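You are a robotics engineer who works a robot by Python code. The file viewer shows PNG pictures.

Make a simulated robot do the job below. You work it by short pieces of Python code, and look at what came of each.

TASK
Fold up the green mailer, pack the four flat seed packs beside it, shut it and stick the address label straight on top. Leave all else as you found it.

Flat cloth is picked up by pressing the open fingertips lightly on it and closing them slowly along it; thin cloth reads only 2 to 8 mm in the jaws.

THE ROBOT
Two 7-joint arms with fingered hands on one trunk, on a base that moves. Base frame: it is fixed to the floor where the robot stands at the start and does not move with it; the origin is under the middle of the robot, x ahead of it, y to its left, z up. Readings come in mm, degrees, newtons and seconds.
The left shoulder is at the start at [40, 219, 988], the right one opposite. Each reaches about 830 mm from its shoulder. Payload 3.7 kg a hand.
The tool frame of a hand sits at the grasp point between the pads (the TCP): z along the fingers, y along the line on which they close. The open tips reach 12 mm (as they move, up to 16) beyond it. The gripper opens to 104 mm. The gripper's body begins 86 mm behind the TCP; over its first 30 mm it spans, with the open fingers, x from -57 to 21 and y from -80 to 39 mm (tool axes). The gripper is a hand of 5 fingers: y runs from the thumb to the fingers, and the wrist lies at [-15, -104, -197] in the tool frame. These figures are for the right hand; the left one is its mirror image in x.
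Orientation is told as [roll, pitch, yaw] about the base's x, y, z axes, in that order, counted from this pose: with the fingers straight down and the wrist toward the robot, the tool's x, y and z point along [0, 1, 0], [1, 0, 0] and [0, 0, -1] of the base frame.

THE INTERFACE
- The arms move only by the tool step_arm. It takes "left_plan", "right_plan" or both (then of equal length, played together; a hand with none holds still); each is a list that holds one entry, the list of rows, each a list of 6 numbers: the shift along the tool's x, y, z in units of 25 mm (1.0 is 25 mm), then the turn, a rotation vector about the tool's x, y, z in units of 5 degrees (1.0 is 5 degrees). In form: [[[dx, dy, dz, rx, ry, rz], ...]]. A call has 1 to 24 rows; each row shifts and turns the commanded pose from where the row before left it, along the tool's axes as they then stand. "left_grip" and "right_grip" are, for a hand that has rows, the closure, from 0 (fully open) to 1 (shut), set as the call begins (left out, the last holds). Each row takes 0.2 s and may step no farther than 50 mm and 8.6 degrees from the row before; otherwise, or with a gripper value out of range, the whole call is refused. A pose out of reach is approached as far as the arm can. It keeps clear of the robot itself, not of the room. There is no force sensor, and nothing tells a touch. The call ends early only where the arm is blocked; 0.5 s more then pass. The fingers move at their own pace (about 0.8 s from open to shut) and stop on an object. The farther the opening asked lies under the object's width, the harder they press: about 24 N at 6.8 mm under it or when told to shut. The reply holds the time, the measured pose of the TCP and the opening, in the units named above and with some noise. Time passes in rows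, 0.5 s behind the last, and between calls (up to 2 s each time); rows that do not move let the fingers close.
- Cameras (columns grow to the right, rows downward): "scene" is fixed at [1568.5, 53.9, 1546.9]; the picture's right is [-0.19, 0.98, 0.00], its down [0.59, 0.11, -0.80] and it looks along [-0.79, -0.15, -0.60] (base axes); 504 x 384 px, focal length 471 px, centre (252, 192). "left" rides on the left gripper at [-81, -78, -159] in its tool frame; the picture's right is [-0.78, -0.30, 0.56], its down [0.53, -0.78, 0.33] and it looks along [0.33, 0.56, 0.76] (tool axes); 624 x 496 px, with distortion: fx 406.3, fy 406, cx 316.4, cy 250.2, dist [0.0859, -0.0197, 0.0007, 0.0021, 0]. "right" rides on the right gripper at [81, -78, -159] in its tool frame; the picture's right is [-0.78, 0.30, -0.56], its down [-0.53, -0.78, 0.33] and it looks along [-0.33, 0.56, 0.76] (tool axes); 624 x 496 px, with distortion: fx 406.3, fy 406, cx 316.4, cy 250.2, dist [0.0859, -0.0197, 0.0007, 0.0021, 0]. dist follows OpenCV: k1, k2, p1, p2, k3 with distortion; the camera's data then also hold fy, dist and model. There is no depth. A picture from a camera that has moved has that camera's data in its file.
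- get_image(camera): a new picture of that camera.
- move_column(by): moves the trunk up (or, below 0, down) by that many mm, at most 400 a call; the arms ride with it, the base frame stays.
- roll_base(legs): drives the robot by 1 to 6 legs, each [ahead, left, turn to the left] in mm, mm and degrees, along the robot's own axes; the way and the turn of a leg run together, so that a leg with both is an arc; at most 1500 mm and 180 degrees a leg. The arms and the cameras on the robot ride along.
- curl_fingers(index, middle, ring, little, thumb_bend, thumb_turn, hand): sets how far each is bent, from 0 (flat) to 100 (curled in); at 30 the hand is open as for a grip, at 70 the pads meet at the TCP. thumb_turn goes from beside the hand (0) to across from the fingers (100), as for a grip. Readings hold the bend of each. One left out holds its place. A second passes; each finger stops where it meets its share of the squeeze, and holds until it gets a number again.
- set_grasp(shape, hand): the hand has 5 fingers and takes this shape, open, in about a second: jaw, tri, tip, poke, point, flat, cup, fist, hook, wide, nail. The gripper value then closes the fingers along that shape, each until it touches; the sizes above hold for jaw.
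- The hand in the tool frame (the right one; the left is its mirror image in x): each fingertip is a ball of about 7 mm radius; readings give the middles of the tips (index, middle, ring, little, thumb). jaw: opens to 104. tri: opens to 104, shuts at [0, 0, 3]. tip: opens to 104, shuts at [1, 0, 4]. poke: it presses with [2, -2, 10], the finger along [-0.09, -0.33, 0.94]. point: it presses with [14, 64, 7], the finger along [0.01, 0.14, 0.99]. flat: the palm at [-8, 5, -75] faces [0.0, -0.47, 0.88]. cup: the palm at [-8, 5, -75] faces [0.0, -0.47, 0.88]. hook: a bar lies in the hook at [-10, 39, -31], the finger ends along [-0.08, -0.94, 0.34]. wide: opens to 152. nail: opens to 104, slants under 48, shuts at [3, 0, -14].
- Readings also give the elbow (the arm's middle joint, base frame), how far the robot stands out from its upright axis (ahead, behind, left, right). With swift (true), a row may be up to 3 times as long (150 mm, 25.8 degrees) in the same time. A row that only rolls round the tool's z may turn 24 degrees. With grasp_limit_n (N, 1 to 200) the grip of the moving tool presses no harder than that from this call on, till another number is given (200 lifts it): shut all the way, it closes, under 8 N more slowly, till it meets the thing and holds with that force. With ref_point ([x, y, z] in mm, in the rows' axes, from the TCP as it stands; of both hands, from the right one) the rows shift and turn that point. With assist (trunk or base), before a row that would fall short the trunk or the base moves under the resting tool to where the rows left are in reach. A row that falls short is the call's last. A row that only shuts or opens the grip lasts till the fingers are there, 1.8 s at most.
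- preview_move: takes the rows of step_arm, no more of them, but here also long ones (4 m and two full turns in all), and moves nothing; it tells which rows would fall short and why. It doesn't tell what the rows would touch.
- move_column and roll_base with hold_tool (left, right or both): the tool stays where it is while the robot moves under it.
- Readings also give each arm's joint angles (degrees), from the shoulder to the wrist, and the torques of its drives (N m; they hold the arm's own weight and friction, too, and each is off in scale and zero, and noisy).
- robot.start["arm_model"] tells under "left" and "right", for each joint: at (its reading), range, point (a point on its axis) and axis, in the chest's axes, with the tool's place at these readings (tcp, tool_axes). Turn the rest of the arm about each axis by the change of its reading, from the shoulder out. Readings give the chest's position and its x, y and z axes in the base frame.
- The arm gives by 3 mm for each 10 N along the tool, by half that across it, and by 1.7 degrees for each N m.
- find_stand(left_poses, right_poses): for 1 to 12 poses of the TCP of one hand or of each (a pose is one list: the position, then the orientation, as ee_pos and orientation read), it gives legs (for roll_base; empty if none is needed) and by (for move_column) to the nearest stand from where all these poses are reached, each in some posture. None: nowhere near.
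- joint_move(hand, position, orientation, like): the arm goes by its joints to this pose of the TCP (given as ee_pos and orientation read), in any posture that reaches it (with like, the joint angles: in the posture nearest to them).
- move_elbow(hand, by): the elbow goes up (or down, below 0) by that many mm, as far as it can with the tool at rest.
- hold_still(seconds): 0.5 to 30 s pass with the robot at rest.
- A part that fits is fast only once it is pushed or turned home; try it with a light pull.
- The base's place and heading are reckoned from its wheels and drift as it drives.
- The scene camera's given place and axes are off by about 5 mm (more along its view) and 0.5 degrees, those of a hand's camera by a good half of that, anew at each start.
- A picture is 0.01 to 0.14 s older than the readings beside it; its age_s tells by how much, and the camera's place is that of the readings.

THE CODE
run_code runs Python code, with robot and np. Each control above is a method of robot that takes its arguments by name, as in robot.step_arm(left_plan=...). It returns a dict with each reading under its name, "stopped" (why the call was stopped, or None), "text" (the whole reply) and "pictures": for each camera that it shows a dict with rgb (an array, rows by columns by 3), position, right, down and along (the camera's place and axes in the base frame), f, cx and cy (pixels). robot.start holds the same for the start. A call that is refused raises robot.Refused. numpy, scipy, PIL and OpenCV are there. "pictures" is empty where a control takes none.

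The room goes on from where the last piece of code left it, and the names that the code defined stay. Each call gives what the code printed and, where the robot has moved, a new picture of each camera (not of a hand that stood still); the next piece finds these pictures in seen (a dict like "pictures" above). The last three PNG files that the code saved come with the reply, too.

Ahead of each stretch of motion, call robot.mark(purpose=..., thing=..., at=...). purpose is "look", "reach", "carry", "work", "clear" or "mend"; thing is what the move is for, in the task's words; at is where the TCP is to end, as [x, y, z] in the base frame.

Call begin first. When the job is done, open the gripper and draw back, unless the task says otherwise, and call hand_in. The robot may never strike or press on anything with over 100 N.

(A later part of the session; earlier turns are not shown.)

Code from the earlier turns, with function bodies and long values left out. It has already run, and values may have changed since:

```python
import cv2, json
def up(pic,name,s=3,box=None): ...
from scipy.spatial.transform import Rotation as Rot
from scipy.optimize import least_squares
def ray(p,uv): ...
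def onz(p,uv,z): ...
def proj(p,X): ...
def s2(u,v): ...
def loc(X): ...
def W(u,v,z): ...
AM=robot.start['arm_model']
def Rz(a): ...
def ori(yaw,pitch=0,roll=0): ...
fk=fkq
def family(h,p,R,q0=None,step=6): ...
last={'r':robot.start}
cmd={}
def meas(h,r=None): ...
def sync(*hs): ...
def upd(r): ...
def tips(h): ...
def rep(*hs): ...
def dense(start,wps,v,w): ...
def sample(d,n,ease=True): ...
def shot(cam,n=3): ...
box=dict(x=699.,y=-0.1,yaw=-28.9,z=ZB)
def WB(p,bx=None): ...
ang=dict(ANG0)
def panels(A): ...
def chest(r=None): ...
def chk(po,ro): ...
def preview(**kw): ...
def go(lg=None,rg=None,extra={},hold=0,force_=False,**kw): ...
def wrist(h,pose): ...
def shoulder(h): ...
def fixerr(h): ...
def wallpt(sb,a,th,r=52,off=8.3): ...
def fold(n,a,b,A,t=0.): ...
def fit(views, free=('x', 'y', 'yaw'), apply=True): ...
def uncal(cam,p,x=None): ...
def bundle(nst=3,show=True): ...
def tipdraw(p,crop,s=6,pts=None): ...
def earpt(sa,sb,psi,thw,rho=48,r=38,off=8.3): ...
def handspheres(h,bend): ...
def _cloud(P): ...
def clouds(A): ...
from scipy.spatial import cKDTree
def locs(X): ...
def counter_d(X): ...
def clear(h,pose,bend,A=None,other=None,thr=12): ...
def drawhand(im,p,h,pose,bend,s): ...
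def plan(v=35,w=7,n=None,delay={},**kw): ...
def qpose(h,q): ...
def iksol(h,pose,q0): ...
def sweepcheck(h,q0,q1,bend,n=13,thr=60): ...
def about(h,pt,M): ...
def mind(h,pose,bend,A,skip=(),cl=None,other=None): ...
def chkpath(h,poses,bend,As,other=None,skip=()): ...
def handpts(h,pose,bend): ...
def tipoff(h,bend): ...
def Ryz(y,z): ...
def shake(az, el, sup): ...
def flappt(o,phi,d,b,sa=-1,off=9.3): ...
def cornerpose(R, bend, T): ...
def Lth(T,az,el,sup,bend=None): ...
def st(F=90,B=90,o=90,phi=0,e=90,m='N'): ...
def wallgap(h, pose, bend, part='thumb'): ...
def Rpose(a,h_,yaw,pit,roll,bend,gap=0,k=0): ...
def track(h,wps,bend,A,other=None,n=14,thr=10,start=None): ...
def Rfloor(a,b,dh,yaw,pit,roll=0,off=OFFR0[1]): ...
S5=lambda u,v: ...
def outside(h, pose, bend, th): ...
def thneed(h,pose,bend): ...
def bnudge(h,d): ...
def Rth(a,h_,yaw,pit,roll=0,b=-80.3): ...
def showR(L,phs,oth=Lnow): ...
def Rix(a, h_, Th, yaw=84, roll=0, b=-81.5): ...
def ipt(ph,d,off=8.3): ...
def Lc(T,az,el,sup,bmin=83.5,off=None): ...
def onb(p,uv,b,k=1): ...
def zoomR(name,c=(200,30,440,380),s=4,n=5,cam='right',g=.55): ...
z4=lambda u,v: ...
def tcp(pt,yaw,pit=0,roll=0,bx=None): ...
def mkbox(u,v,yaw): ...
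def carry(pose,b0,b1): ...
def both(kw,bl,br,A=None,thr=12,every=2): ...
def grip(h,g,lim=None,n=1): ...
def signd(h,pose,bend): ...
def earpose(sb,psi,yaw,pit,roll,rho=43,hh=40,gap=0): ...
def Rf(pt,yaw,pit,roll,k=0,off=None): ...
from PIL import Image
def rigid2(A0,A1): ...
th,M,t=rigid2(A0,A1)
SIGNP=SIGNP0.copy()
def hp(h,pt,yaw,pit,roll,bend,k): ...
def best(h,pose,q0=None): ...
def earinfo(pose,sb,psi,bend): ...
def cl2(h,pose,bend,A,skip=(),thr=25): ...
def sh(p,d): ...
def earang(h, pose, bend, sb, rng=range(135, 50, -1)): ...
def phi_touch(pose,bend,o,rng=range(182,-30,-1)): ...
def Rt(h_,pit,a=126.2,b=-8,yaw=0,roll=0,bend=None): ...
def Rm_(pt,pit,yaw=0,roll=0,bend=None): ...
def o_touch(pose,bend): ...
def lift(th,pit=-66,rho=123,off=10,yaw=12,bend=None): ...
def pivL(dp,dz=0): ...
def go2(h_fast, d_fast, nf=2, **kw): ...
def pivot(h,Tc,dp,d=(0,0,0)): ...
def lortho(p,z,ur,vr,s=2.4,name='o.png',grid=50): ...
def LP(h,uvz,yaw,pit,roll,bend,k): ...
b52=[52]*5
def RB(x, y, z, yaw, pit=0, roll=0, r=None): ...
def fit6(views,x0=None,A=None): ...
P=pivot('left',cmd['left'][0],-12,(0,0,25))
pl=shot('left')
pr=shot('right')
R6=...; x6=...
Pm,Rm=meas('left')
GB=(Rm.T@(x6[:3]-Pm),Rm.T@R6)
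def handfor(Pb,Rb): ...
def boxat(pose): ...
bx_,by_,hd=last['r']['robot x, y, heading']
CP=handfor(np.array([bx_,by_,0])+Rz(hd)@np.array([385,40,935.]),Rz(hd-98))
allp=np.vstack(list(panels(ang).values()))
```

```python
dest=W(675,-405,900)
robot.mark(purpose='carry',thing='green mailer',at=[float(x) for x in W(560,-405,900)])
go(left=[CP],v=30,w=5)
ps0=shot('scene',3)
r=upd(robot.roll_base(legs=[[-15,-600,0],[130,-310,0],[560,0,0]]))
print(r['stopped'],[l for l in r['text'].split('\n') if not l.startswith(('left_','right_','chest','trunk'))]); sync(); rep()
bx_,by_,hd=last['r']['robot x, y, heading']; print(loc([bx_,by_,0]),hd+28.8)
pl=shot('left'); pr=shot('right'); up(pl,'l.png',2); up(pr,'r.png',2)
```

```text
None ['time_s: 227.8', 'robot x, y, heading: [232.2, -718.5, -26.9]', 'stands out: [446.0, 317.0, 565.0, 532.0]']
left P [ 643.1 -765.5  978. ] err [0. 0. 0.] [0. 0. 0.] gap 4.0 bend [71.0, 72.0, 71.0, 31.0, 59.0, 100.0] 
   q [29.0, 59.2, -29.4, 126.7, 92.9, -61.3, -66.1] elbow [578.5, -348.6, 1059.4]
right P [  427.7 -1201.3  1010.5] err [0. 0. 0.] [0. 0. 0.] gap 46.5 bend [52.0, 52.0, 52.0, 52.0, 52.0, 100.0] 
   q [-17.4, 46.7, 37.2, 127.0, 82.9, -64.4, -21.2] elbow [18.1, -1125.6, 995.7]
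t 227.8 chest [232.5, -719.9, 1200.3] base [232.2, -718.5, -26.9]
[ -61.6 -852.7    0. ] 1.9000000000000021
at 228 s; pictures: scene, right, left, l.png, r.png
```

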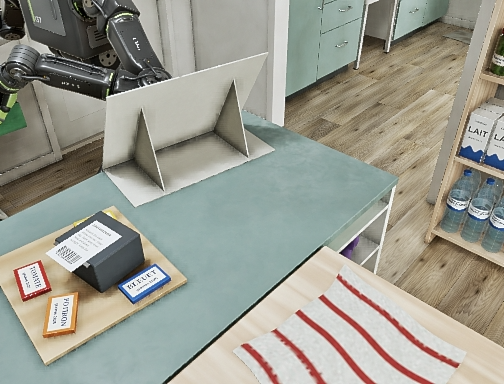

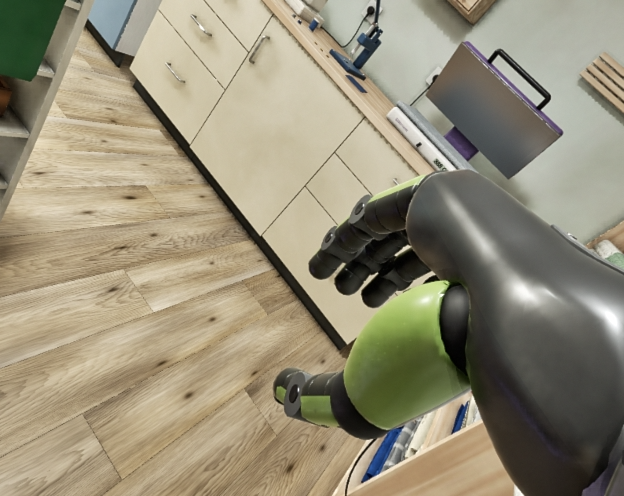

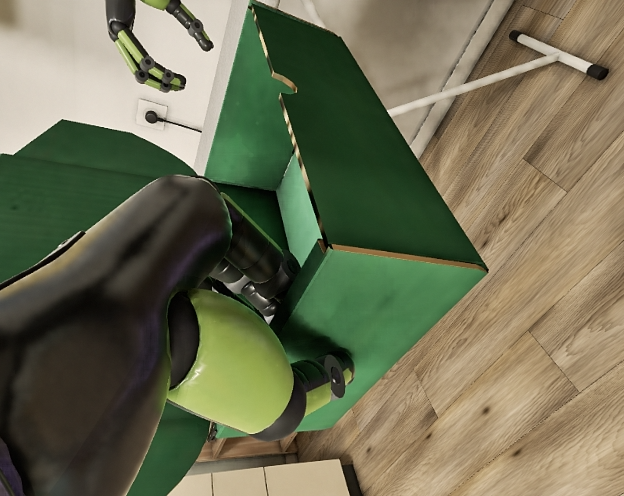

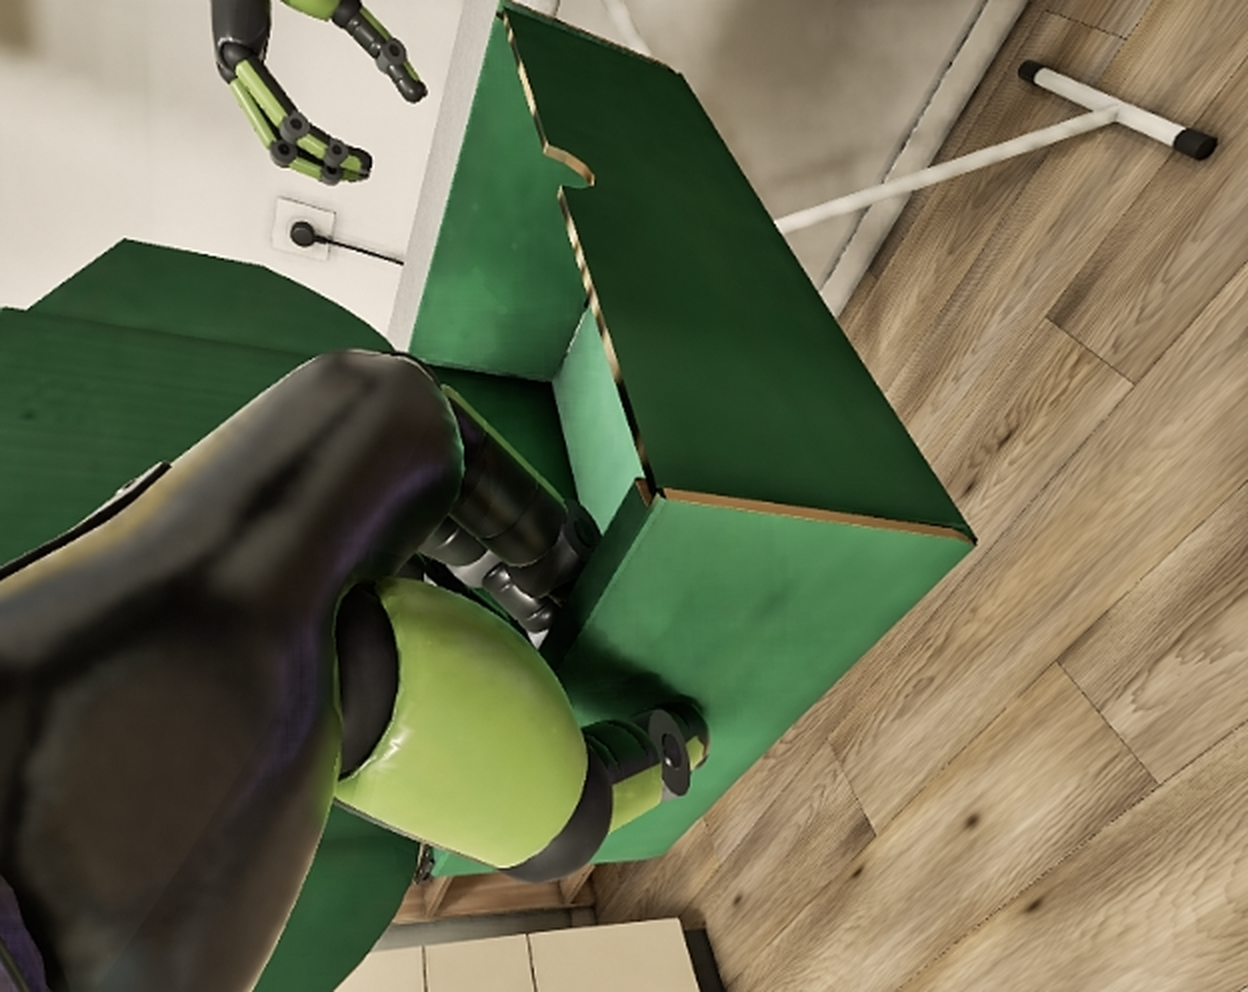

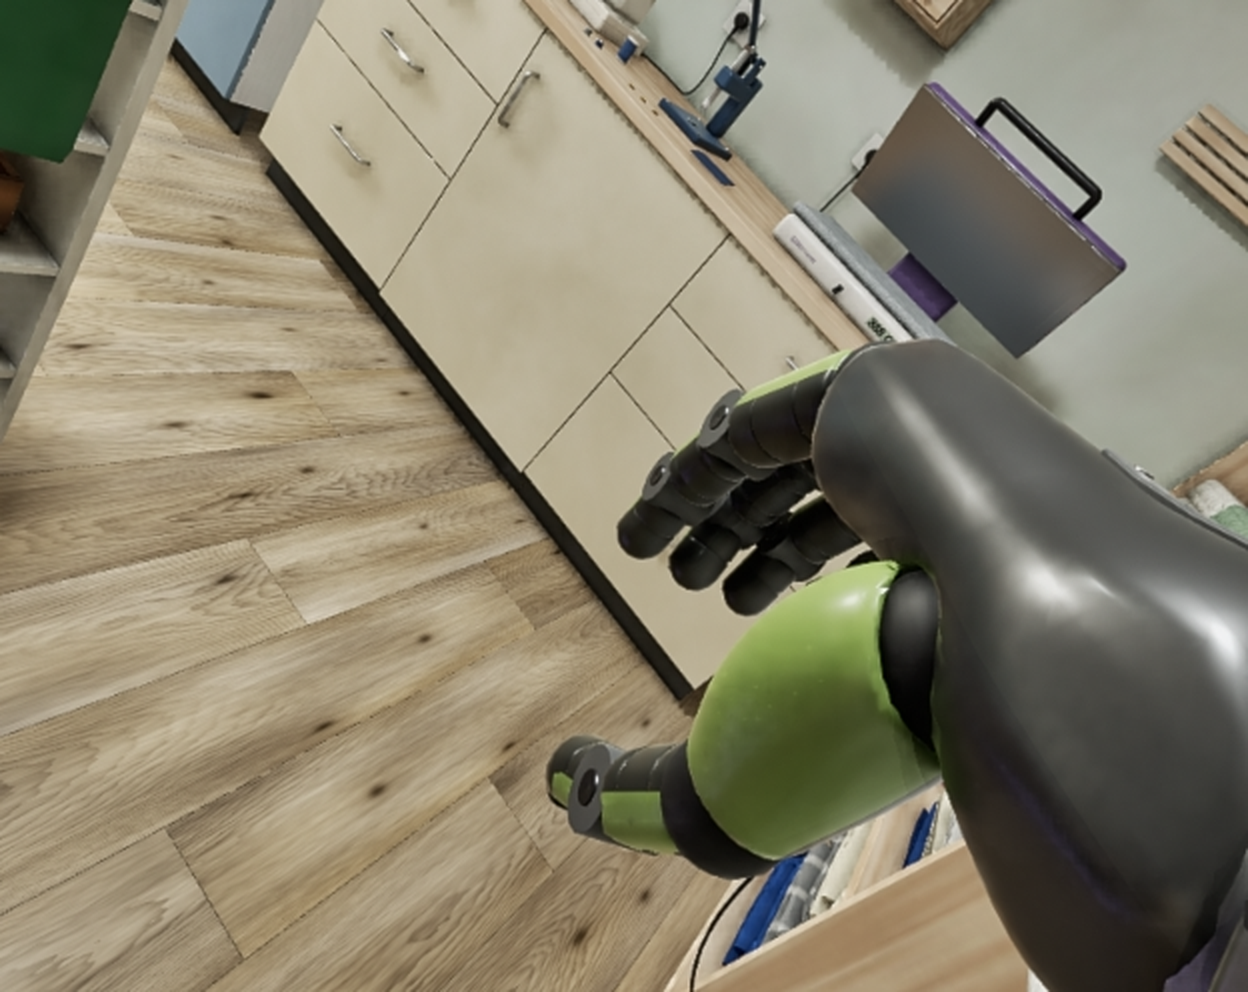

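```python
ps=shot('scene',8)
a=cv2.resize(ps0['rgb'][0:230,0:310],None,fx=4,fy=4,interpolation=cv2.INTER_CUBIC); b=cv2.resize(ps['rgb'][0:230,0:310],None,fx=4,fy=4,interpolation=cv2.INTER_CUBIC)
d=np.clip(np.abs(a.astype(int)-b.astype(int))*3,0,255).astype(np.uint8)
r=last['r']; c,Rc=chest(); pts=np.array(fk('left',r['left_joint angles'])[2])@Rc.T+c
X=np.vstack([pts,meas('left')[0],c])
for u in (proj(ps,X)+.5)*4: cv2.circle(b,(int(u[0]),int(u[1])),5,(255,0,0),-1)
Image.fromarray(b).save('s.png'); Image.fromarray(d).save('d.png')
print(locs(X).round()); print(cKDTree(SIGNP).query(locs(X))[0].round())
for uv in [(268,172),(382,292),(520,478),(682,698)]: print('cab',loc(onz(pr,s2(*uv),0)).round())
for uv in [(0,440),(180,20)]:
    o,dd=ray(pr,s2(*uv)); print(loc(o).round(),(loc(o+dd*1000)-loc(o)).round())
for uv in [(1025,70),(1205,148)]: print('ironing foot',loc(onz(pl,s2(*uv),15)).round())
```

```text
[[ -27. -702. 1201.]
 [ -29. -634. 1201.]
 [  -8. -551. 1159.]
 [  60. -363. 1060.]
 [ 136. -417. 1083.]
 [ 266. -555. 1145.]
 [ 279. -596. 1111.]
 [ 321. -696.  978.]
 [ -61. -854. 1200.]]
[420. 363. 268.  47.  88. 223. 246. 289. 555.]
cab [1903.  471.    0.]
cab [1959.   26.    0.]
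cab [1898. -639.    0.]
cab [ 1836. -1322.     0.]
[  179. -1185.  1121.] [ 443.  546. -711.]
[  179. -1185.  1121.] [ 591.  726. -351.]
ironing foot [  125. -1820.    15.]
ironing foot [  139. -1446.    15.]
at 228 s; pictures: s.png, d.png
```

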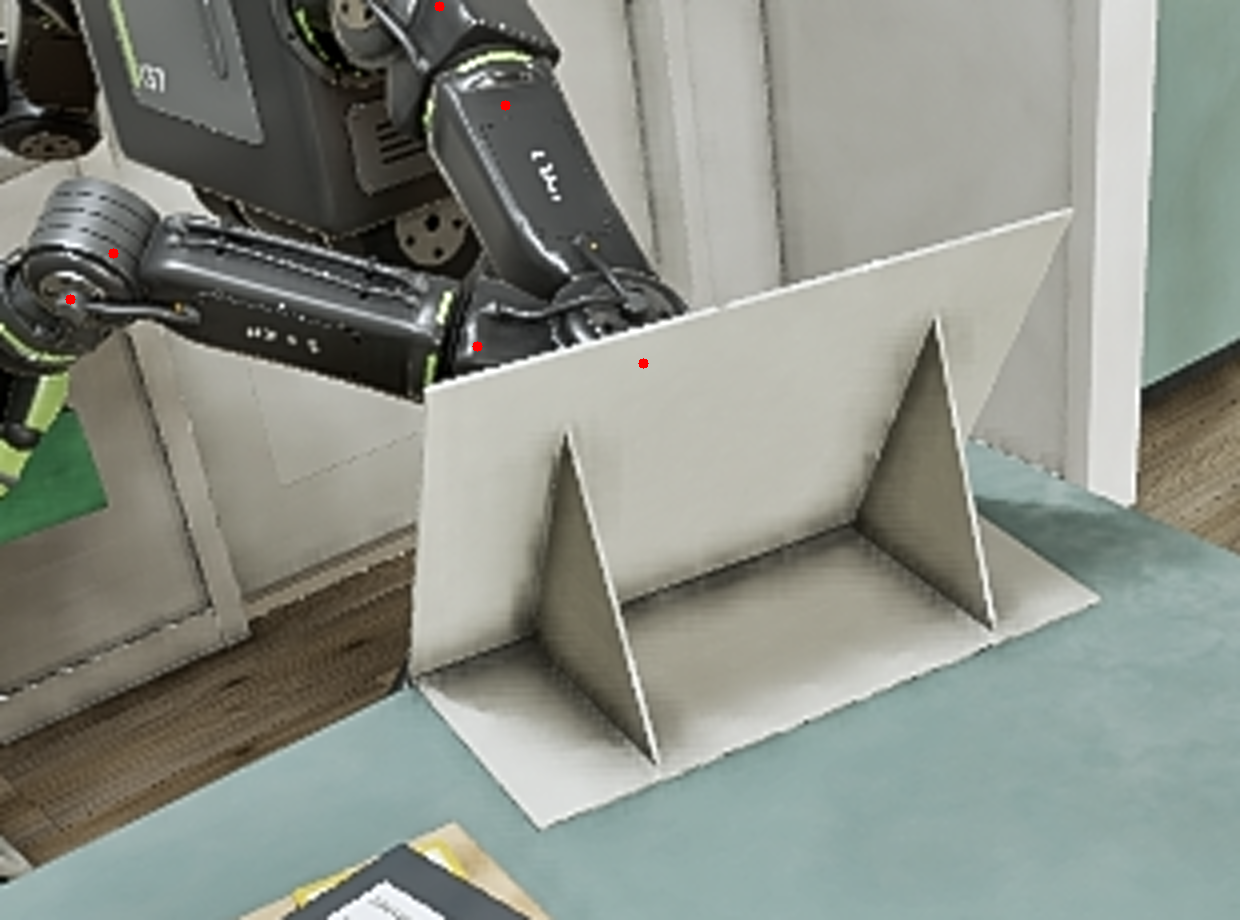

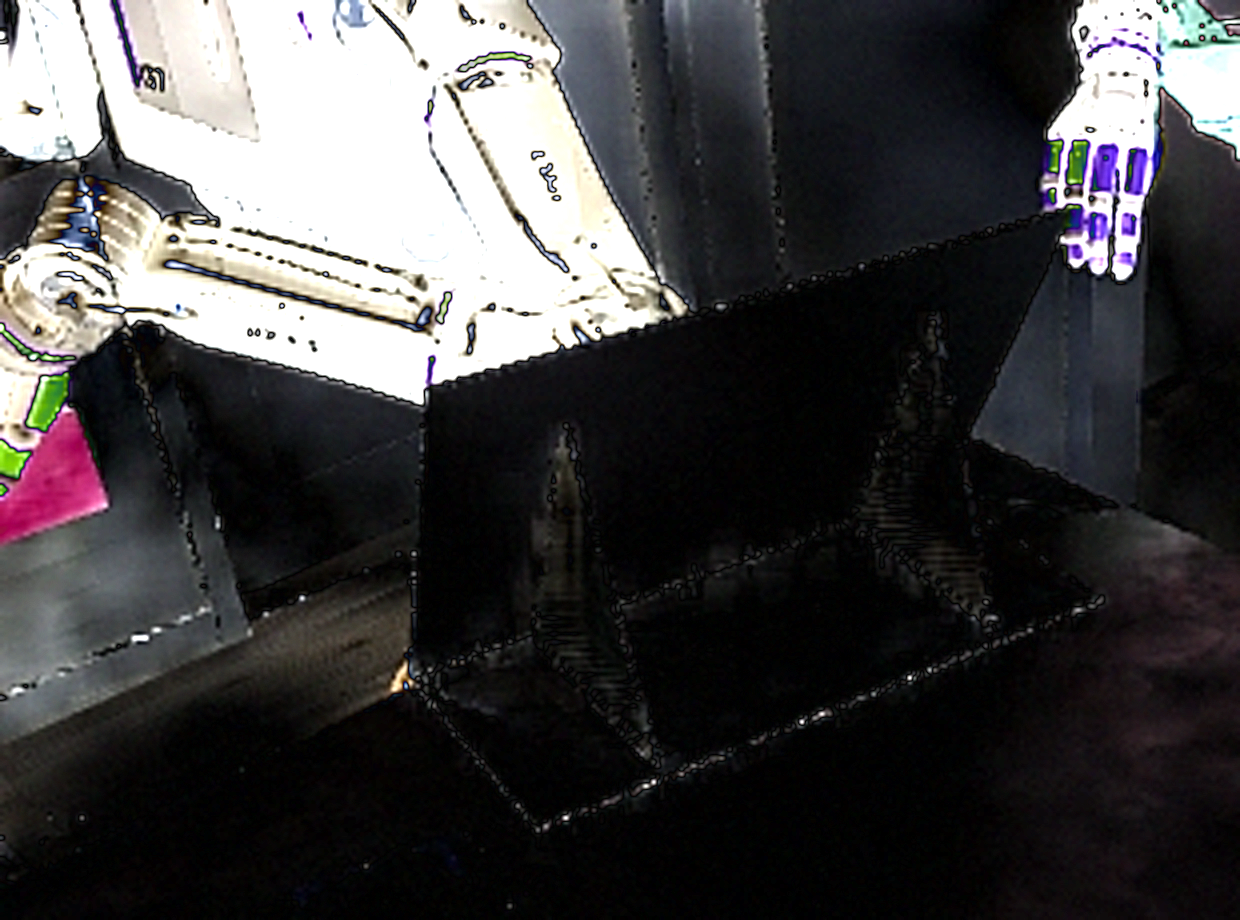

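```python
def densesign(th=0,d=(0,0),base=None):
    # panel cloud, original place, then moved
    T0,T1,F0,F1=np.array([-190,-225,1122.]),np.array([214,-297,1122.]),np.array([-224,-368,863.]),np.array([186,-442,863.])
    s,tt=np.meshgrid(np.linspace(0,1,43),np.linspace(0,1,31)); s=s.reshape(-1,1); tt=tt.reshape(-1,1)
    return (F0+(F1-F0)*s)*(1-tt)+(T0+(T1-T0)*s)*tt
SG0=densesign(); SG1=SG0.copy(); SG1[:,:2]=SG0[:,:2]@M.T+t
def chestat(st,z=1200): return W(st[0],st[1],z),Rz(st[2]-28.8)
def armfam(h,pose,st,z=1200):
    c,Rc=chestat(st,z); sg=1 if h=='left' else -1
    F=family(h,Rc.T@(pose[0]-c),Rc.T@pose[1],last['r'][h+'_joint angles']); out=[]
    rg=np.array(AM[h]['range'])
    for q in F:
        pts=np.array(fk(h,q)[2]); S,E,Wr=pts[1],pts[3],pts[5]; n=(Wr-S)/np.linalg.norm(Wr-S); e=E-S-n*((E-S)@n); dn=np.array([0,0,-1.])+n*n[2]; dn/=np.linalg.norm(dn); out_=np.cross(n,dn)*sg
        sw=np.degrees(np.arctan2(e@out_,e@dn)); out.append((sw,np.minimum(q-rg[:,0],rg[:,1]-q).min(),locs(np.array([S,E,Wr])@Rc.T+c),q))
    return out
def armclear(P3,cloud):
    X=np.vstack([np.linspace(P3[0],P3[1],12),np.linspace(P3[1],P3[2],14)]); return cloud.query(X)[0].min()-55
def armrep(h,pose,st,z=1200,cloud=None,rng=(25,70)):
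    F=[f for f in armfam(h,pose,st,z) if rng[0]<=f[0]<=rng[1]]
    if not F: return None
    return round(max(f[1] for f in F)),round(min(armclear(f[2],cloud or K0) for f in F))
K0=cKDTree(SG0); K1=cKDTree(SG1)
bx_,by_,hd=last['r']['robot x, y, heading']; stn=(*loc([bx_,by_,0])[:2],hd+28.8)
for h in('left','right'):
    F=armfam(h,meas(h),stn); q=np.array(last['r'][h+'_joint angles']); f=min(F,key=lambda f:np.abs(f[3]-q).sum()); print(h,'swivel now',round(f[0]),f[2].round().tolist(),round(armclear(f[2],K1)))
def LQ(uvz,yaw,pit=0,roll=0): return (W(*uvz),ori(yaw-28.8,pit,roll))
PL=handfor(W(670,-365,864),Rz(-93-28.8))
keys={'place':('left',PL),'yel':('left',LQ((350,-285,884),80)),'blueW':('left',LQ((398,-68,884),83,8)),'blueL':('left',LQ((398,-68,884),-7,0,12)),'red':('left',LQ((527,-243,884),-17)),'redL':('left',LQ((527,-243,884),73)),'or':('left',LQ((535,-126,884),-38)),'orL':('left',LQ((535,-126,884),52)),
      'dropA':('left',LQ((675,-318,880),0)),'dropB':('left',LQ((675,-412,880),0)),'dL':('left',LQ((730,-255,1035),-25)),'dR':('right',LQ((730,-475,1035),25)),'lab':('left',LQ((480,-200,958),90,-55))}
for st in [(480,-775,35),(520,-780,45),(570,-780,45),(570,-780,60),(620,-785,50),(640,-785,62)]:
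    print(st,{k:armrep(h,p,st) for k,(h,p) in keys.items()})
```

```text
left swivel now 65 [[-30.0, -633.0, 1201.0], [61.0, -364.0, 1058.0], [267.0, -555.0, 1143.0]] -10
right swivel now 48 [[-15.0, -1071.0, 1201.0], [-53.0, -1312.0, 997.0], [199.0, -1288.0, 1145.0]] 675
(480, -775, 35) {'place': (17, 94), 'yel': None, 'blueW': None, 'blueL': (5, -49), 'red': None, 'redL': None, 'or': (25, 30), 'orL': None, 'dropA': (26, 19), 'dropB': (12, 33), 'dL': (38, 104), 'dR': None, 'lab': (10, 11)}
(520, -780, 45) {'place': (14, 107), 'yel': (2, 61), 'blueW': (43, -28), 'blueL': (41, -39), 'red': (39, -17), 'redL': (15, -2), 'or': (22, 55), 'orL': (44, -18), 'dropA': (30, 20), 'dropB': (14, 23), 'dL': (36, 109), 'dR': None, 'lab': (12, 36)}
(570, -780, 45) {'place': (11, 115), 'yel': None, 'blueW': None, 'blueL': (38, -9), 'red': None, 'redL': None, 'or': (21, 72), 'orL': (42, 13), 'dropA': (25, 29), 'dropB': (8, 27), 'dL': (36, 111), 'dR': None, 'lab': (11, 94)}
(570, -780, 60) {'place': (8, 141), 'yel': (1, 63), 'blueW': (47, 0), 'blueL': (39, -4), 'red': (39, 12), 'redL': (22, 29), 'or': (19, 117), 'orL': (53, 15), 'dropA': (37, 37), 'dropB': (19, 32), 'dL': (33, 125), 'dR': None, 'lab': (18, 65)}
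(620, -785, 50) {'place': (7, 134), 'yel': None, 'blueW': None, 'blueL': (34, 28), 'red': None, 'redL': None, 'or': (16, 112), 'orL': (46, 47), 'dropA': (26, 54), 'dropB': (8, 51), 'dL': (34, 121), 'dR': None, 'lab': (13, 134)}
(640, -785, 62) {'place': (4, 160), 'yel': None, 'blueW': (51, 40), 'blueL': (23, 55), 'red': (35, 53), 'redL': (22, 82), 'or': (14, 176), 'orL': (55, 58), 'dropA': (34, 69), 'dropB': (15, 65), 'dL': (31, 139), 'dR': None, 'lab': (18, 124)}
at 228 s; pictures: none, as the robot has not moved
```

```python
print(robot.start.get('stands out'))
def onv(p,uv,v):
    o,d=ray(p,uv); lo=loc(o); ld=loc(o+d*1000)-lo; return lo+ld*(v-lo[1])/ld[1]
print('board far edge',onv(pl,s2(392,335),-1800).round(),onv(pl,s2(463,5),-1800).round())
print('shelf',[loc(onz(pr,s2(*uv),0)).round() for uv in [(668,988),(740,880)]],[ (loc(ray(pr,s2(*uv))[0]+ray(pr,s2(*uv))[1]*700)).round() for uv in [(700,988),(965,845)]])
# base outline from the earlier scene picture (top rim ~ z 300)
a=cv2.resize(ps0['rgb'][170:330,370:490],None,fx=6,fy=6,interpolation=cv2.INTER_CUBIC)
for z_,col in((0,(255,0,0)),(250,(0,0,255))):
    C=np.array([[66.9+300*np.cos(a_),381.3+300*np.sin(a_),z_] for a_ in np.radians(np.arange(0,360,10))])
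    for u in (proj(ps0,C)+.5-[370,170])*6: cv2.circle(a,(int(u[0]),int(u[1])),2,col,-1)
Image.fromarray(a).save('b.png')
c,Rc=chest(); arm=np.array(fk('left',last['r']['left_joint angles'])[2])[[1,3,5]]
Pb,Rb=boxat(meas('left')); bxp=(Pb+allp@Rb.T-c)@Rc
way=np.array([stn,(110,-975,0),(270,-975,5),(535,-805,38)])
for i in range(3):
    for s_ in (.25,.5,.75,1):
        st=way[i]+(way[i+1]-way[i])*s_; c2,R2=chestat(st); A3=locs(arm@R2.T+c2); X=locs(bxp@R2.T+c2)
        print(st.round(),A3[1].round(),round(armclear(A3,K1)),X.min(0).round(),X.max(0).round())
```

```text
[575.0, 428.0, 493.0, 461.0]
board far edge [  795. -1800.   876.] [  328. -1800.   879.]
shelf [array([ 1263., -1628.,     0.]), array([ 1586., -1652.,     0.])] [array([  657., -1391.,   652.]), array([  767., -1437.,   835.])]
[ -19. -883.    1.] [ 106. -394. 1060.] 8 [  276. -1006.   934.] [ 456. -678. 1211.]
[  24. -914.    1.] [ 153. -425. 1060.] 25 [  318. -1040.   934.] [ 501. -712. 1211.]
[  67. -944.    0.] [ 200. -457. 1060.] 43 [  361. -1074.   934.] [ 545. -747. 1211.]
[ 110. -975.    0.] [ 247. -489. 1060.] 67 [  403. -1108.   934.] [ 590. -781. 1211.]
[ 150. -975.    1.] [ 277. -486. 1060.] 72 [  444. -1099.   934.] [ 625. -771. 1211.]
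[ 190. -975.    2.] [ 306. -483. 1060.] 83 [  485. -1089.   934.] [ 661. -761. 1211.]
[ 230. -975.    4.] [ 335. -481. 1060.] 99 [  526. -1080.   934.] [ 696. -750. 1211.]
[ 270. -975.    5.] [ 364. -479. 1060.] 119 [  567. -1070.   934.] [ 731. -740. 1211.]
[ 336. -932.   13.] [ 358. -428. 1060.] 86 [ 615. -963.  934.] [ 790. -634. 1211.]
[ 402. -890.   22.] [ 352. -387. 1060.] 65 [ 645. -855.  934.] [ 856. -534. 1211.]
[ 469. -848.   30.] [ 347. -357. 1060.] 53 [ 670. -757.  934.] [ 912. -441. 1211.]
[ 535. -805.   38.] [ 344. -337. 1060.] 50 [ 690. -674.  934.] [ 960. -357. 1211.]
at 228 s; pictures: b.png
```

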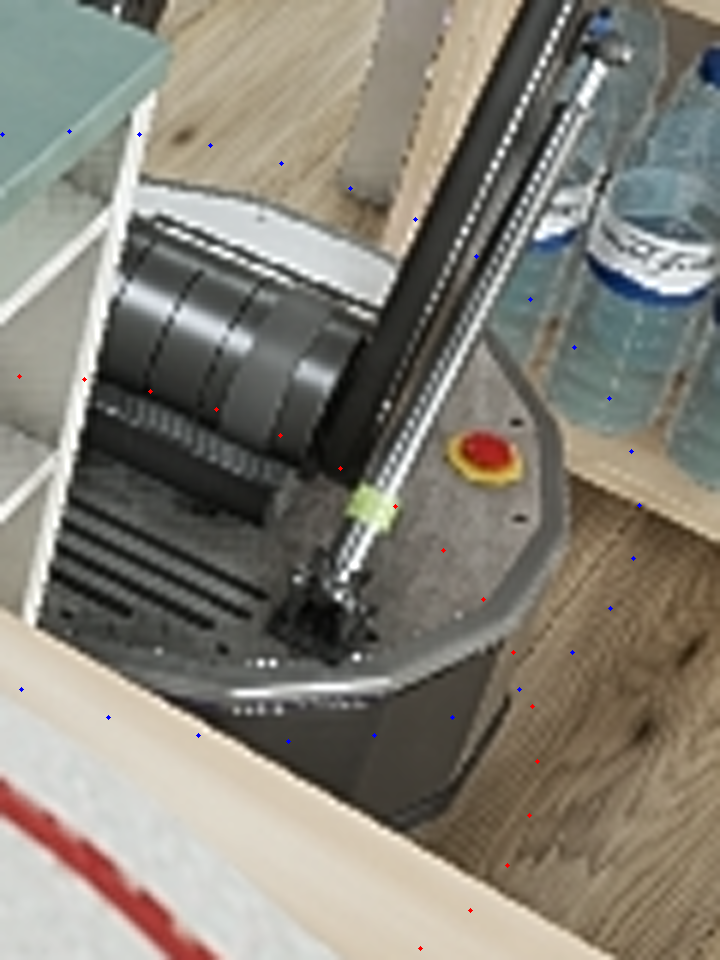

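```python
def stand(r=None):
    bx,by,hd=(r or last['r'])['robot x, y, heading']; return np.array([*loc([bx,by,0])[:2],hd+28.8])
def legs(way):
    out=[]
    for a,b in zip(way[:-1],way[1:]):
        d=Rz(-a[2])[:2,:2]@(np.array(b[:2])-a[:2]); th=np.radians(b[2]-a[2])
        V=np.eye(2) if abs(th)<1e-4 else np.array([[np.sin(th),np.cos(th)-1],[1-np.cos(th),np.sin(th)]])/th
        out.append([*map(float,np.linalg.solve(V,d).round(1)),float(round(b[2]-a[2],2))])
    return out
way=np.array([stand(),(110,-975,0),(270,-975,5),(530,-795,37)]); L_=legs(way); print(L_)
robot.mark(purpose='carry',thing='green mailer',at=[float(x) for x in W(670,-255,900)])
r=upd(robot.roll_base(legs=L_)); print(r['stopped'],r['stands out'],stand()); sync(); rep()
ps=shot('scene',6); pl=shot('left'); pr=shot('right'); up(pl,'l.png',2); up(pr,'r.png',2)
b=cv2.resize(ps['rgb'][0:300,0:310],None,fx=3.5,fy=3.5,interpolation=cv2.INTER_CUBIC)
c,Rc=chest(); pts=np.array(fk('left',r['left_joint angles'])[2])@Rc.T+c
for u in (proj(ps,pts)+.5)*3.5: cv2.circle(b,(int(u[0]),int(u[1])),5,(255,0,0),-1)
Image.fromarray(b).save('s.png')
```

```text
[[169.6, -125.2, -1.9], [159.9, -7.0, 5.0], [311.3, 75.9, 32.0]]
None [447.0, 317.0, 565.0, 532.0] [ 522.2 -795.4   36.7]
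left P [1135.  -752.3  978.4] err [0. 0. 0.] [0. 0. 0.] gap 3.9 bend [71.0, 72.0, 71.0, 31.0, 59.0, 100.0] 
   q [29.1, 59.2, -29.5, 126.7, 92.9, -61.4, -66.1] elbow [840.2, -450.6, 1059.3]
right P [ 1210.1 -1234.3  1010.6] err [0. 0. 0.] [0. 0. 0.] gap 46.5 bend [52.0, 52.0, 52.0, 52.0, 52.0, 100.0] 
   q [-17.4, 46.8, 37.2, 126.9, 82.9, -64.4, -21.2] elbow [828.5, -1405.5, 997.5]
t 232.9 chest [773.1, -950.2, 1199.5] base [771.4, -949.6, 7.9]
at 233 s; pictures: scene, right, left, l.png, r.png, s.png
```

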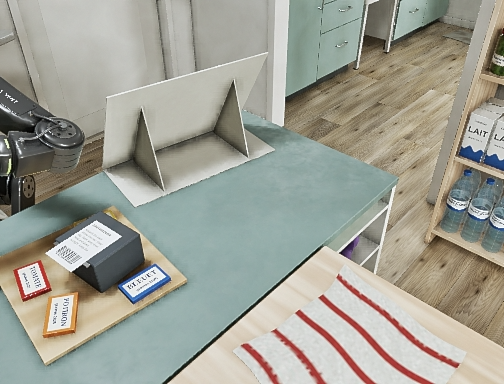

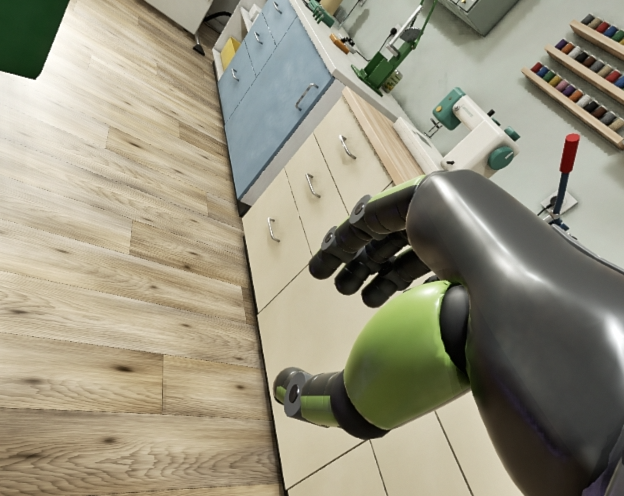

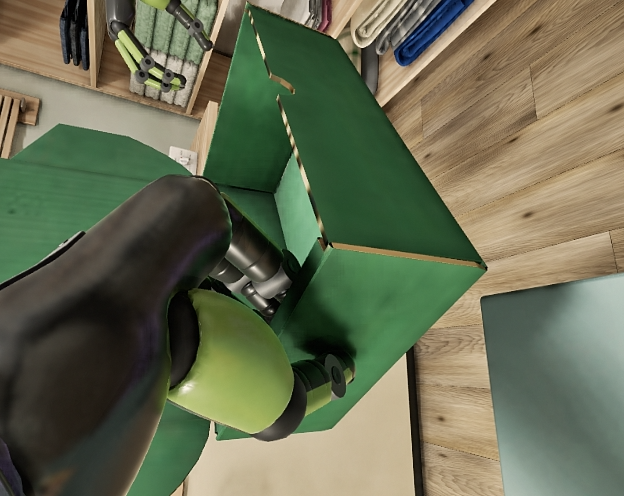

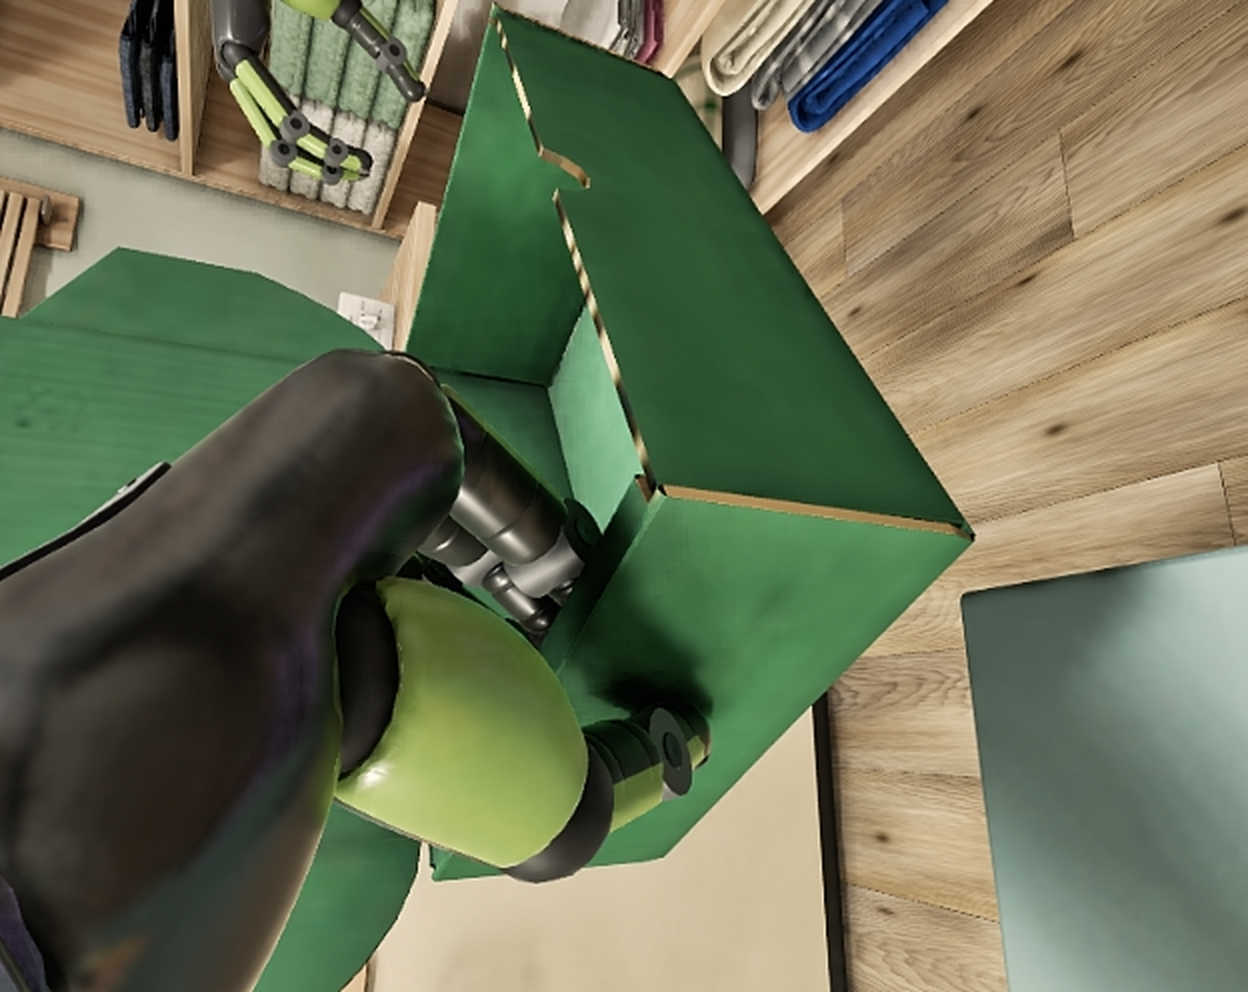

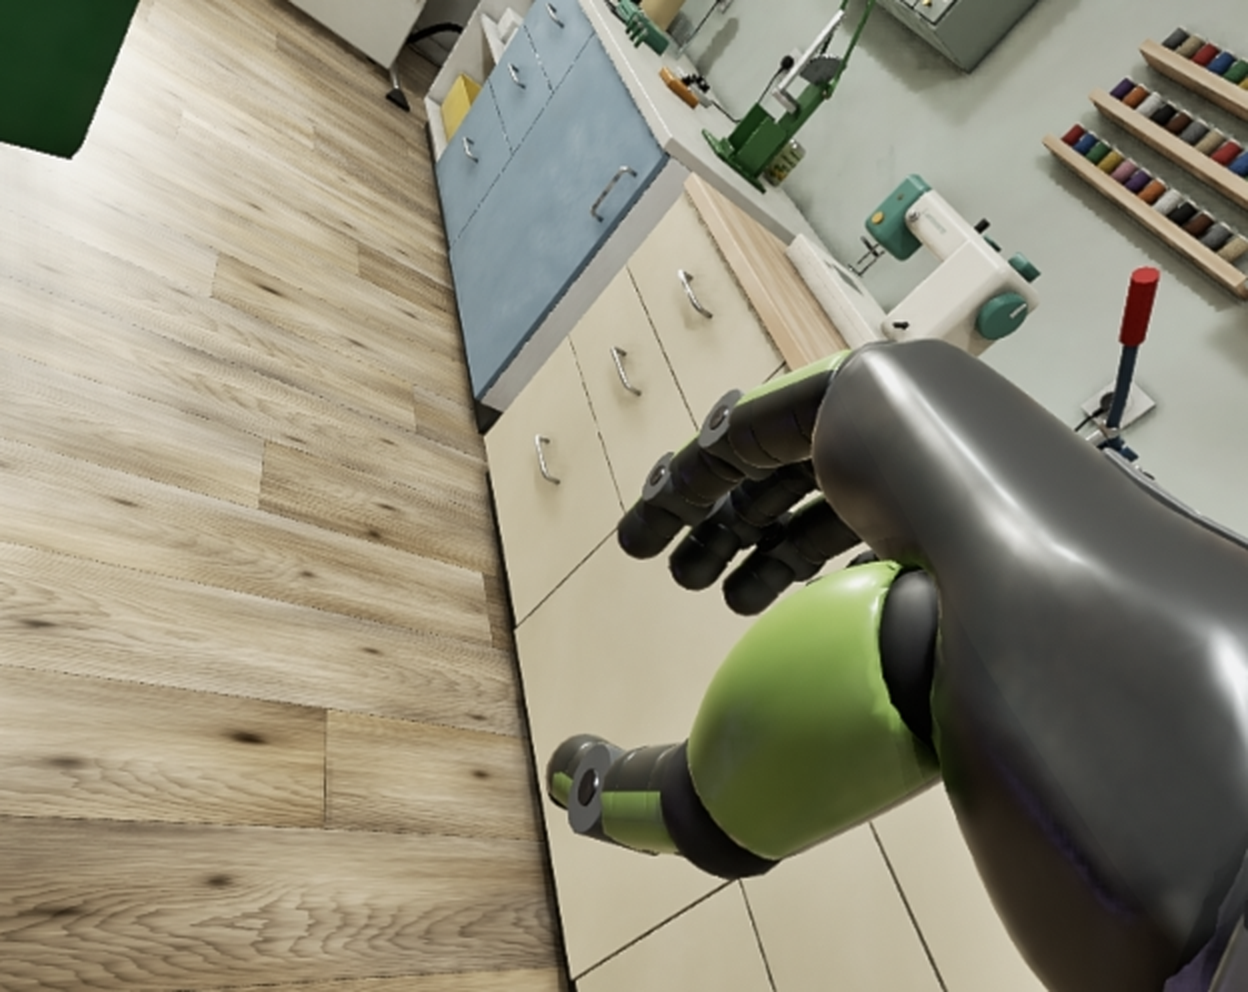

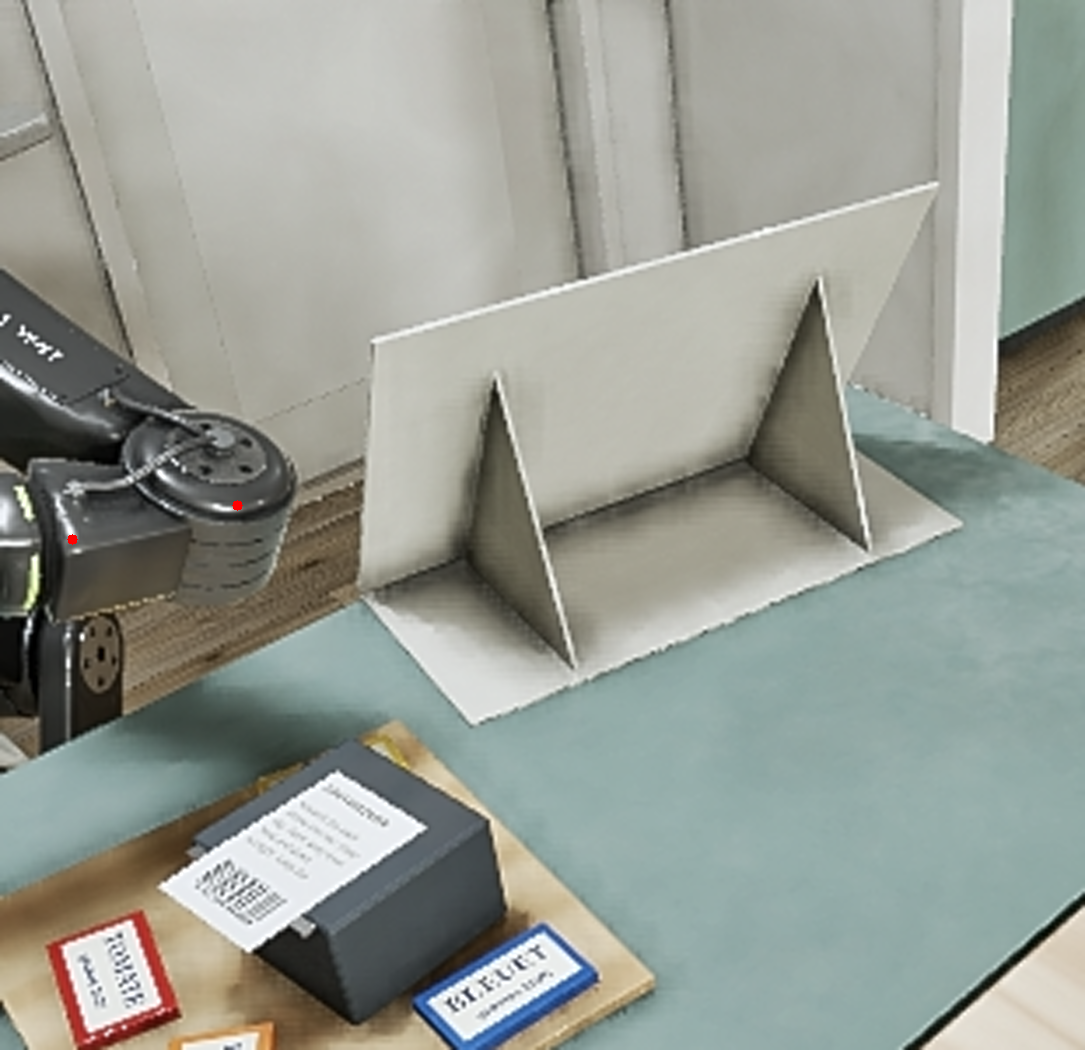

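```python
for uv in [(962,594),(1247,546),(1010,991)]: print(uv,loc(onz(pl,s2(*uv),860.7)).round(1))
x6,R6=fit6([(pl,[((-118,-75,69),s2(666,490)),((-118,-75,-2),s2(972,539)),((-118,75,69),s2(435,880)),((118,-75,69),s2(494,5)),((118,-75,-2),s2(672,77)),((107,72,0),s2(549,385))]),
   (pr,[((118,75,-2),s2(70,157))])],x0=np.r_[boxat(meas('left'))[0],Rot.from_matrix(boxat(meas('left'))[1]).as_rotvec()])
Pm,Rm=meas('left'); GB=(Rm.T@(x6[:3]-Pm),Rm.T@R6)
BOARD=np.array([loc(onz(ps,uv,872))[:2] for uv in [(186.5,279),(45.5,363.5),(113.5,205.7)]]); print(BOARD.round(1))
```

```text
(962, 594) [ 751.8 -471.5  860.7]
(1247, 546) [ 674.7 -468.2  860.7]
(1010, 991) [ 757.3 -365.5  860.7]
res [-0.8  1.1  5.9 -0.8 -1.  -0.2 -0.5 -1.8  0.7 -0.5 -0.4  3.   1.8  2.2]
local [ 802.  -534.4  936. ] yaw -63.0 pitch(far down) -0.4 roll -0.4
[[ 335.5  -19.3]
 [ 605.   -66.2]
 [ 282.2 -309. ]]
at 233 s; pictures: none, as the robot has not moved
```

```python
ps=shot('scene',10)
def S5o(u,v,o=(0,180),s=5): return (o[0]+(u+.5)/s-.5,o[1]+(v+.5)/s-.5)
B0=onz(ps,S5o(510,561),872); B1=onz(ps,S5o(724,400),872)
def height(p,uv,B):
    o,d=ray(p,uv); s_=((B-o)[:2]@d[:2])/(d[:2]@d[:2]); return (o+s_*d)[2]
zt=np.mean([height(ps,S5o(470,432),B0),height(ps,S5o(700,272),B1)]); print(loc(B0).round(),loc(B1).round(),height(ps,S5o(470,432),B0),height(ps,S5o(700,272),B1))
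print('top',[loc(onz(ps,S5o(*uv),zt+2)).round().tolist() for uv in [(468,428),(698,268),(505,153),(275,298)]])
LABs=np.array([loc(onz(ps,S5o(*uv),zt+4)) for uv in [(230,368),(355,461),(611,283),(484,200)]]); print('label',LABs.round())
print('right edge',[loc(onz(ps,uv,860.7)).round().tolist() for uv in [(1,220),(50,196.5),(100,172.5)]])
def boxcloud(c0,c1,step=6):
    g=np.meshgrid(*[np.linspace(a,b,max(2,int(abs(b-a)/step)+1)) for a,b in zip(c0,c1)]); return np.c_[[x.ravel() for x in g]].T
PRN=np.vstack([boxcloud((352,-238,872),(466,-120,zt+3)),boxcloud((466,-217,zt+4),(497,-138,zt+4))])
def obst(h,pose,bend,cl,off=(0,0,0)):
    X,r,nm=handpts(h,pose,bend); d=cKDTree(cl+off).query(locs(X))[0]-r; i=d.argmin(); return str(nm[i]),round(d[i])
bP=[71,71,71,31,59]
for dv in (0,24):
    PL=handfor(W(672,-368+dv,864),Rz(-93-28.8)); print(obst('left',PL,bP,PRN,(0,dv,0)),loc(PL[0]+PL[1]@[-86,-86,-170]).round(),armrep('left',PL,stand()))
```

```text
[ 457. -119.  872.] [ 352. -122.  872.] 940.4317417360016 940.5432564354788
top [[458.0, -120.0, 942.0], [352.0, -122.0, 942.0], [355.0, -236.0, 942.0], [462.0, -233.0, 942.0]]
label [[ 494. -210.  944.]
 [ 493. -135.  944.]
 [ 379. -139.  944.]
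 [ 380. -216.  944.]]
right edge [[465.0, -477.0, 861.0], [348.0, -468.0, 861.0], [211.0, -459.0, 861.0]]
('cam', 38) [ 522. -147. 1002.] (15, 104)
('cam', 38) [ 522. -123. 1002.] (13, 117)
at 233 s; pictures: none, as the robot has not moved
```

```python
HV=handfor(W(674,-344,897),Rz(-93-28.8))
mid=handfor(W(725,-430,935),Rz(-80-28.8))
for po in sample(dense(cmd['left'],[mid,HV],35,7),6):
    Pb,Rb=boxat(po); X=locs(Pb+allp@Rb.T); print(X.min(0).round(),X.max(0).round(),obst('left',po,bP,PRN,(0,22,0)),armrep('left',po,stand(),cloud=K1))
if preview(left=[mid,HV],v=30,w=5):
    robot.mark(purpose='carry',thing='green mailer',at=[float(x) for x in HV[0]])
    go(left=[mid,HV],v=30,w=5); rep('left')
    ps=shot('scene',6); pl=shot('left'); up(pl,'l.png',2)
    Image.fromarray(cv2.resize(ps['rgb'][60:384,0:260],None,fx=3.5,fy=3.5,interpolation=cv2.INTER_CUBIC)).save('s.png')
```

```text
[ 673. -651.  934.] [ 924. -333. 1211.] ('cam', 207) (22, 34)
[ 653. -612.  934.] [ 883. -297. 1210.] ('cam', 160) (31, 29)
[ 636. -587.  934.] [ 840. -263. 1210.] ('cam', 126) (36, 29)
[ 622. -559.  928.] [ 800. -231. 1204.] ('cam', 102) (25, 44)
[ 610. -529.  908.] [ 764. -199. 1184.] ('cam', 81) (16, 66)
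[ 594. -513.  896.] [ 758. -183. 1172.] ('cam', 69) (11, 84)
rows 9 ['every row is in reach']
left P [1166.7 -531.9  939.9] err [-0.2  2.3 -0.1] [-0.3 -0.1 -0.2] gap 3.2 bend [71.0, 72.0, 72.0, 31.0, 58.0, 100.0] 
   q [44.4, 55.0, -30.3, 66.9, 111.9, -108.2, -134.1] elbow [886.5, -457.1, 1079.2]
t 235.1 chest [773.7, -949.7, 1202.7] base [771.4, -949.6, 7.9]
at 235 s; pictures: scene, left, l.png, s.png
```

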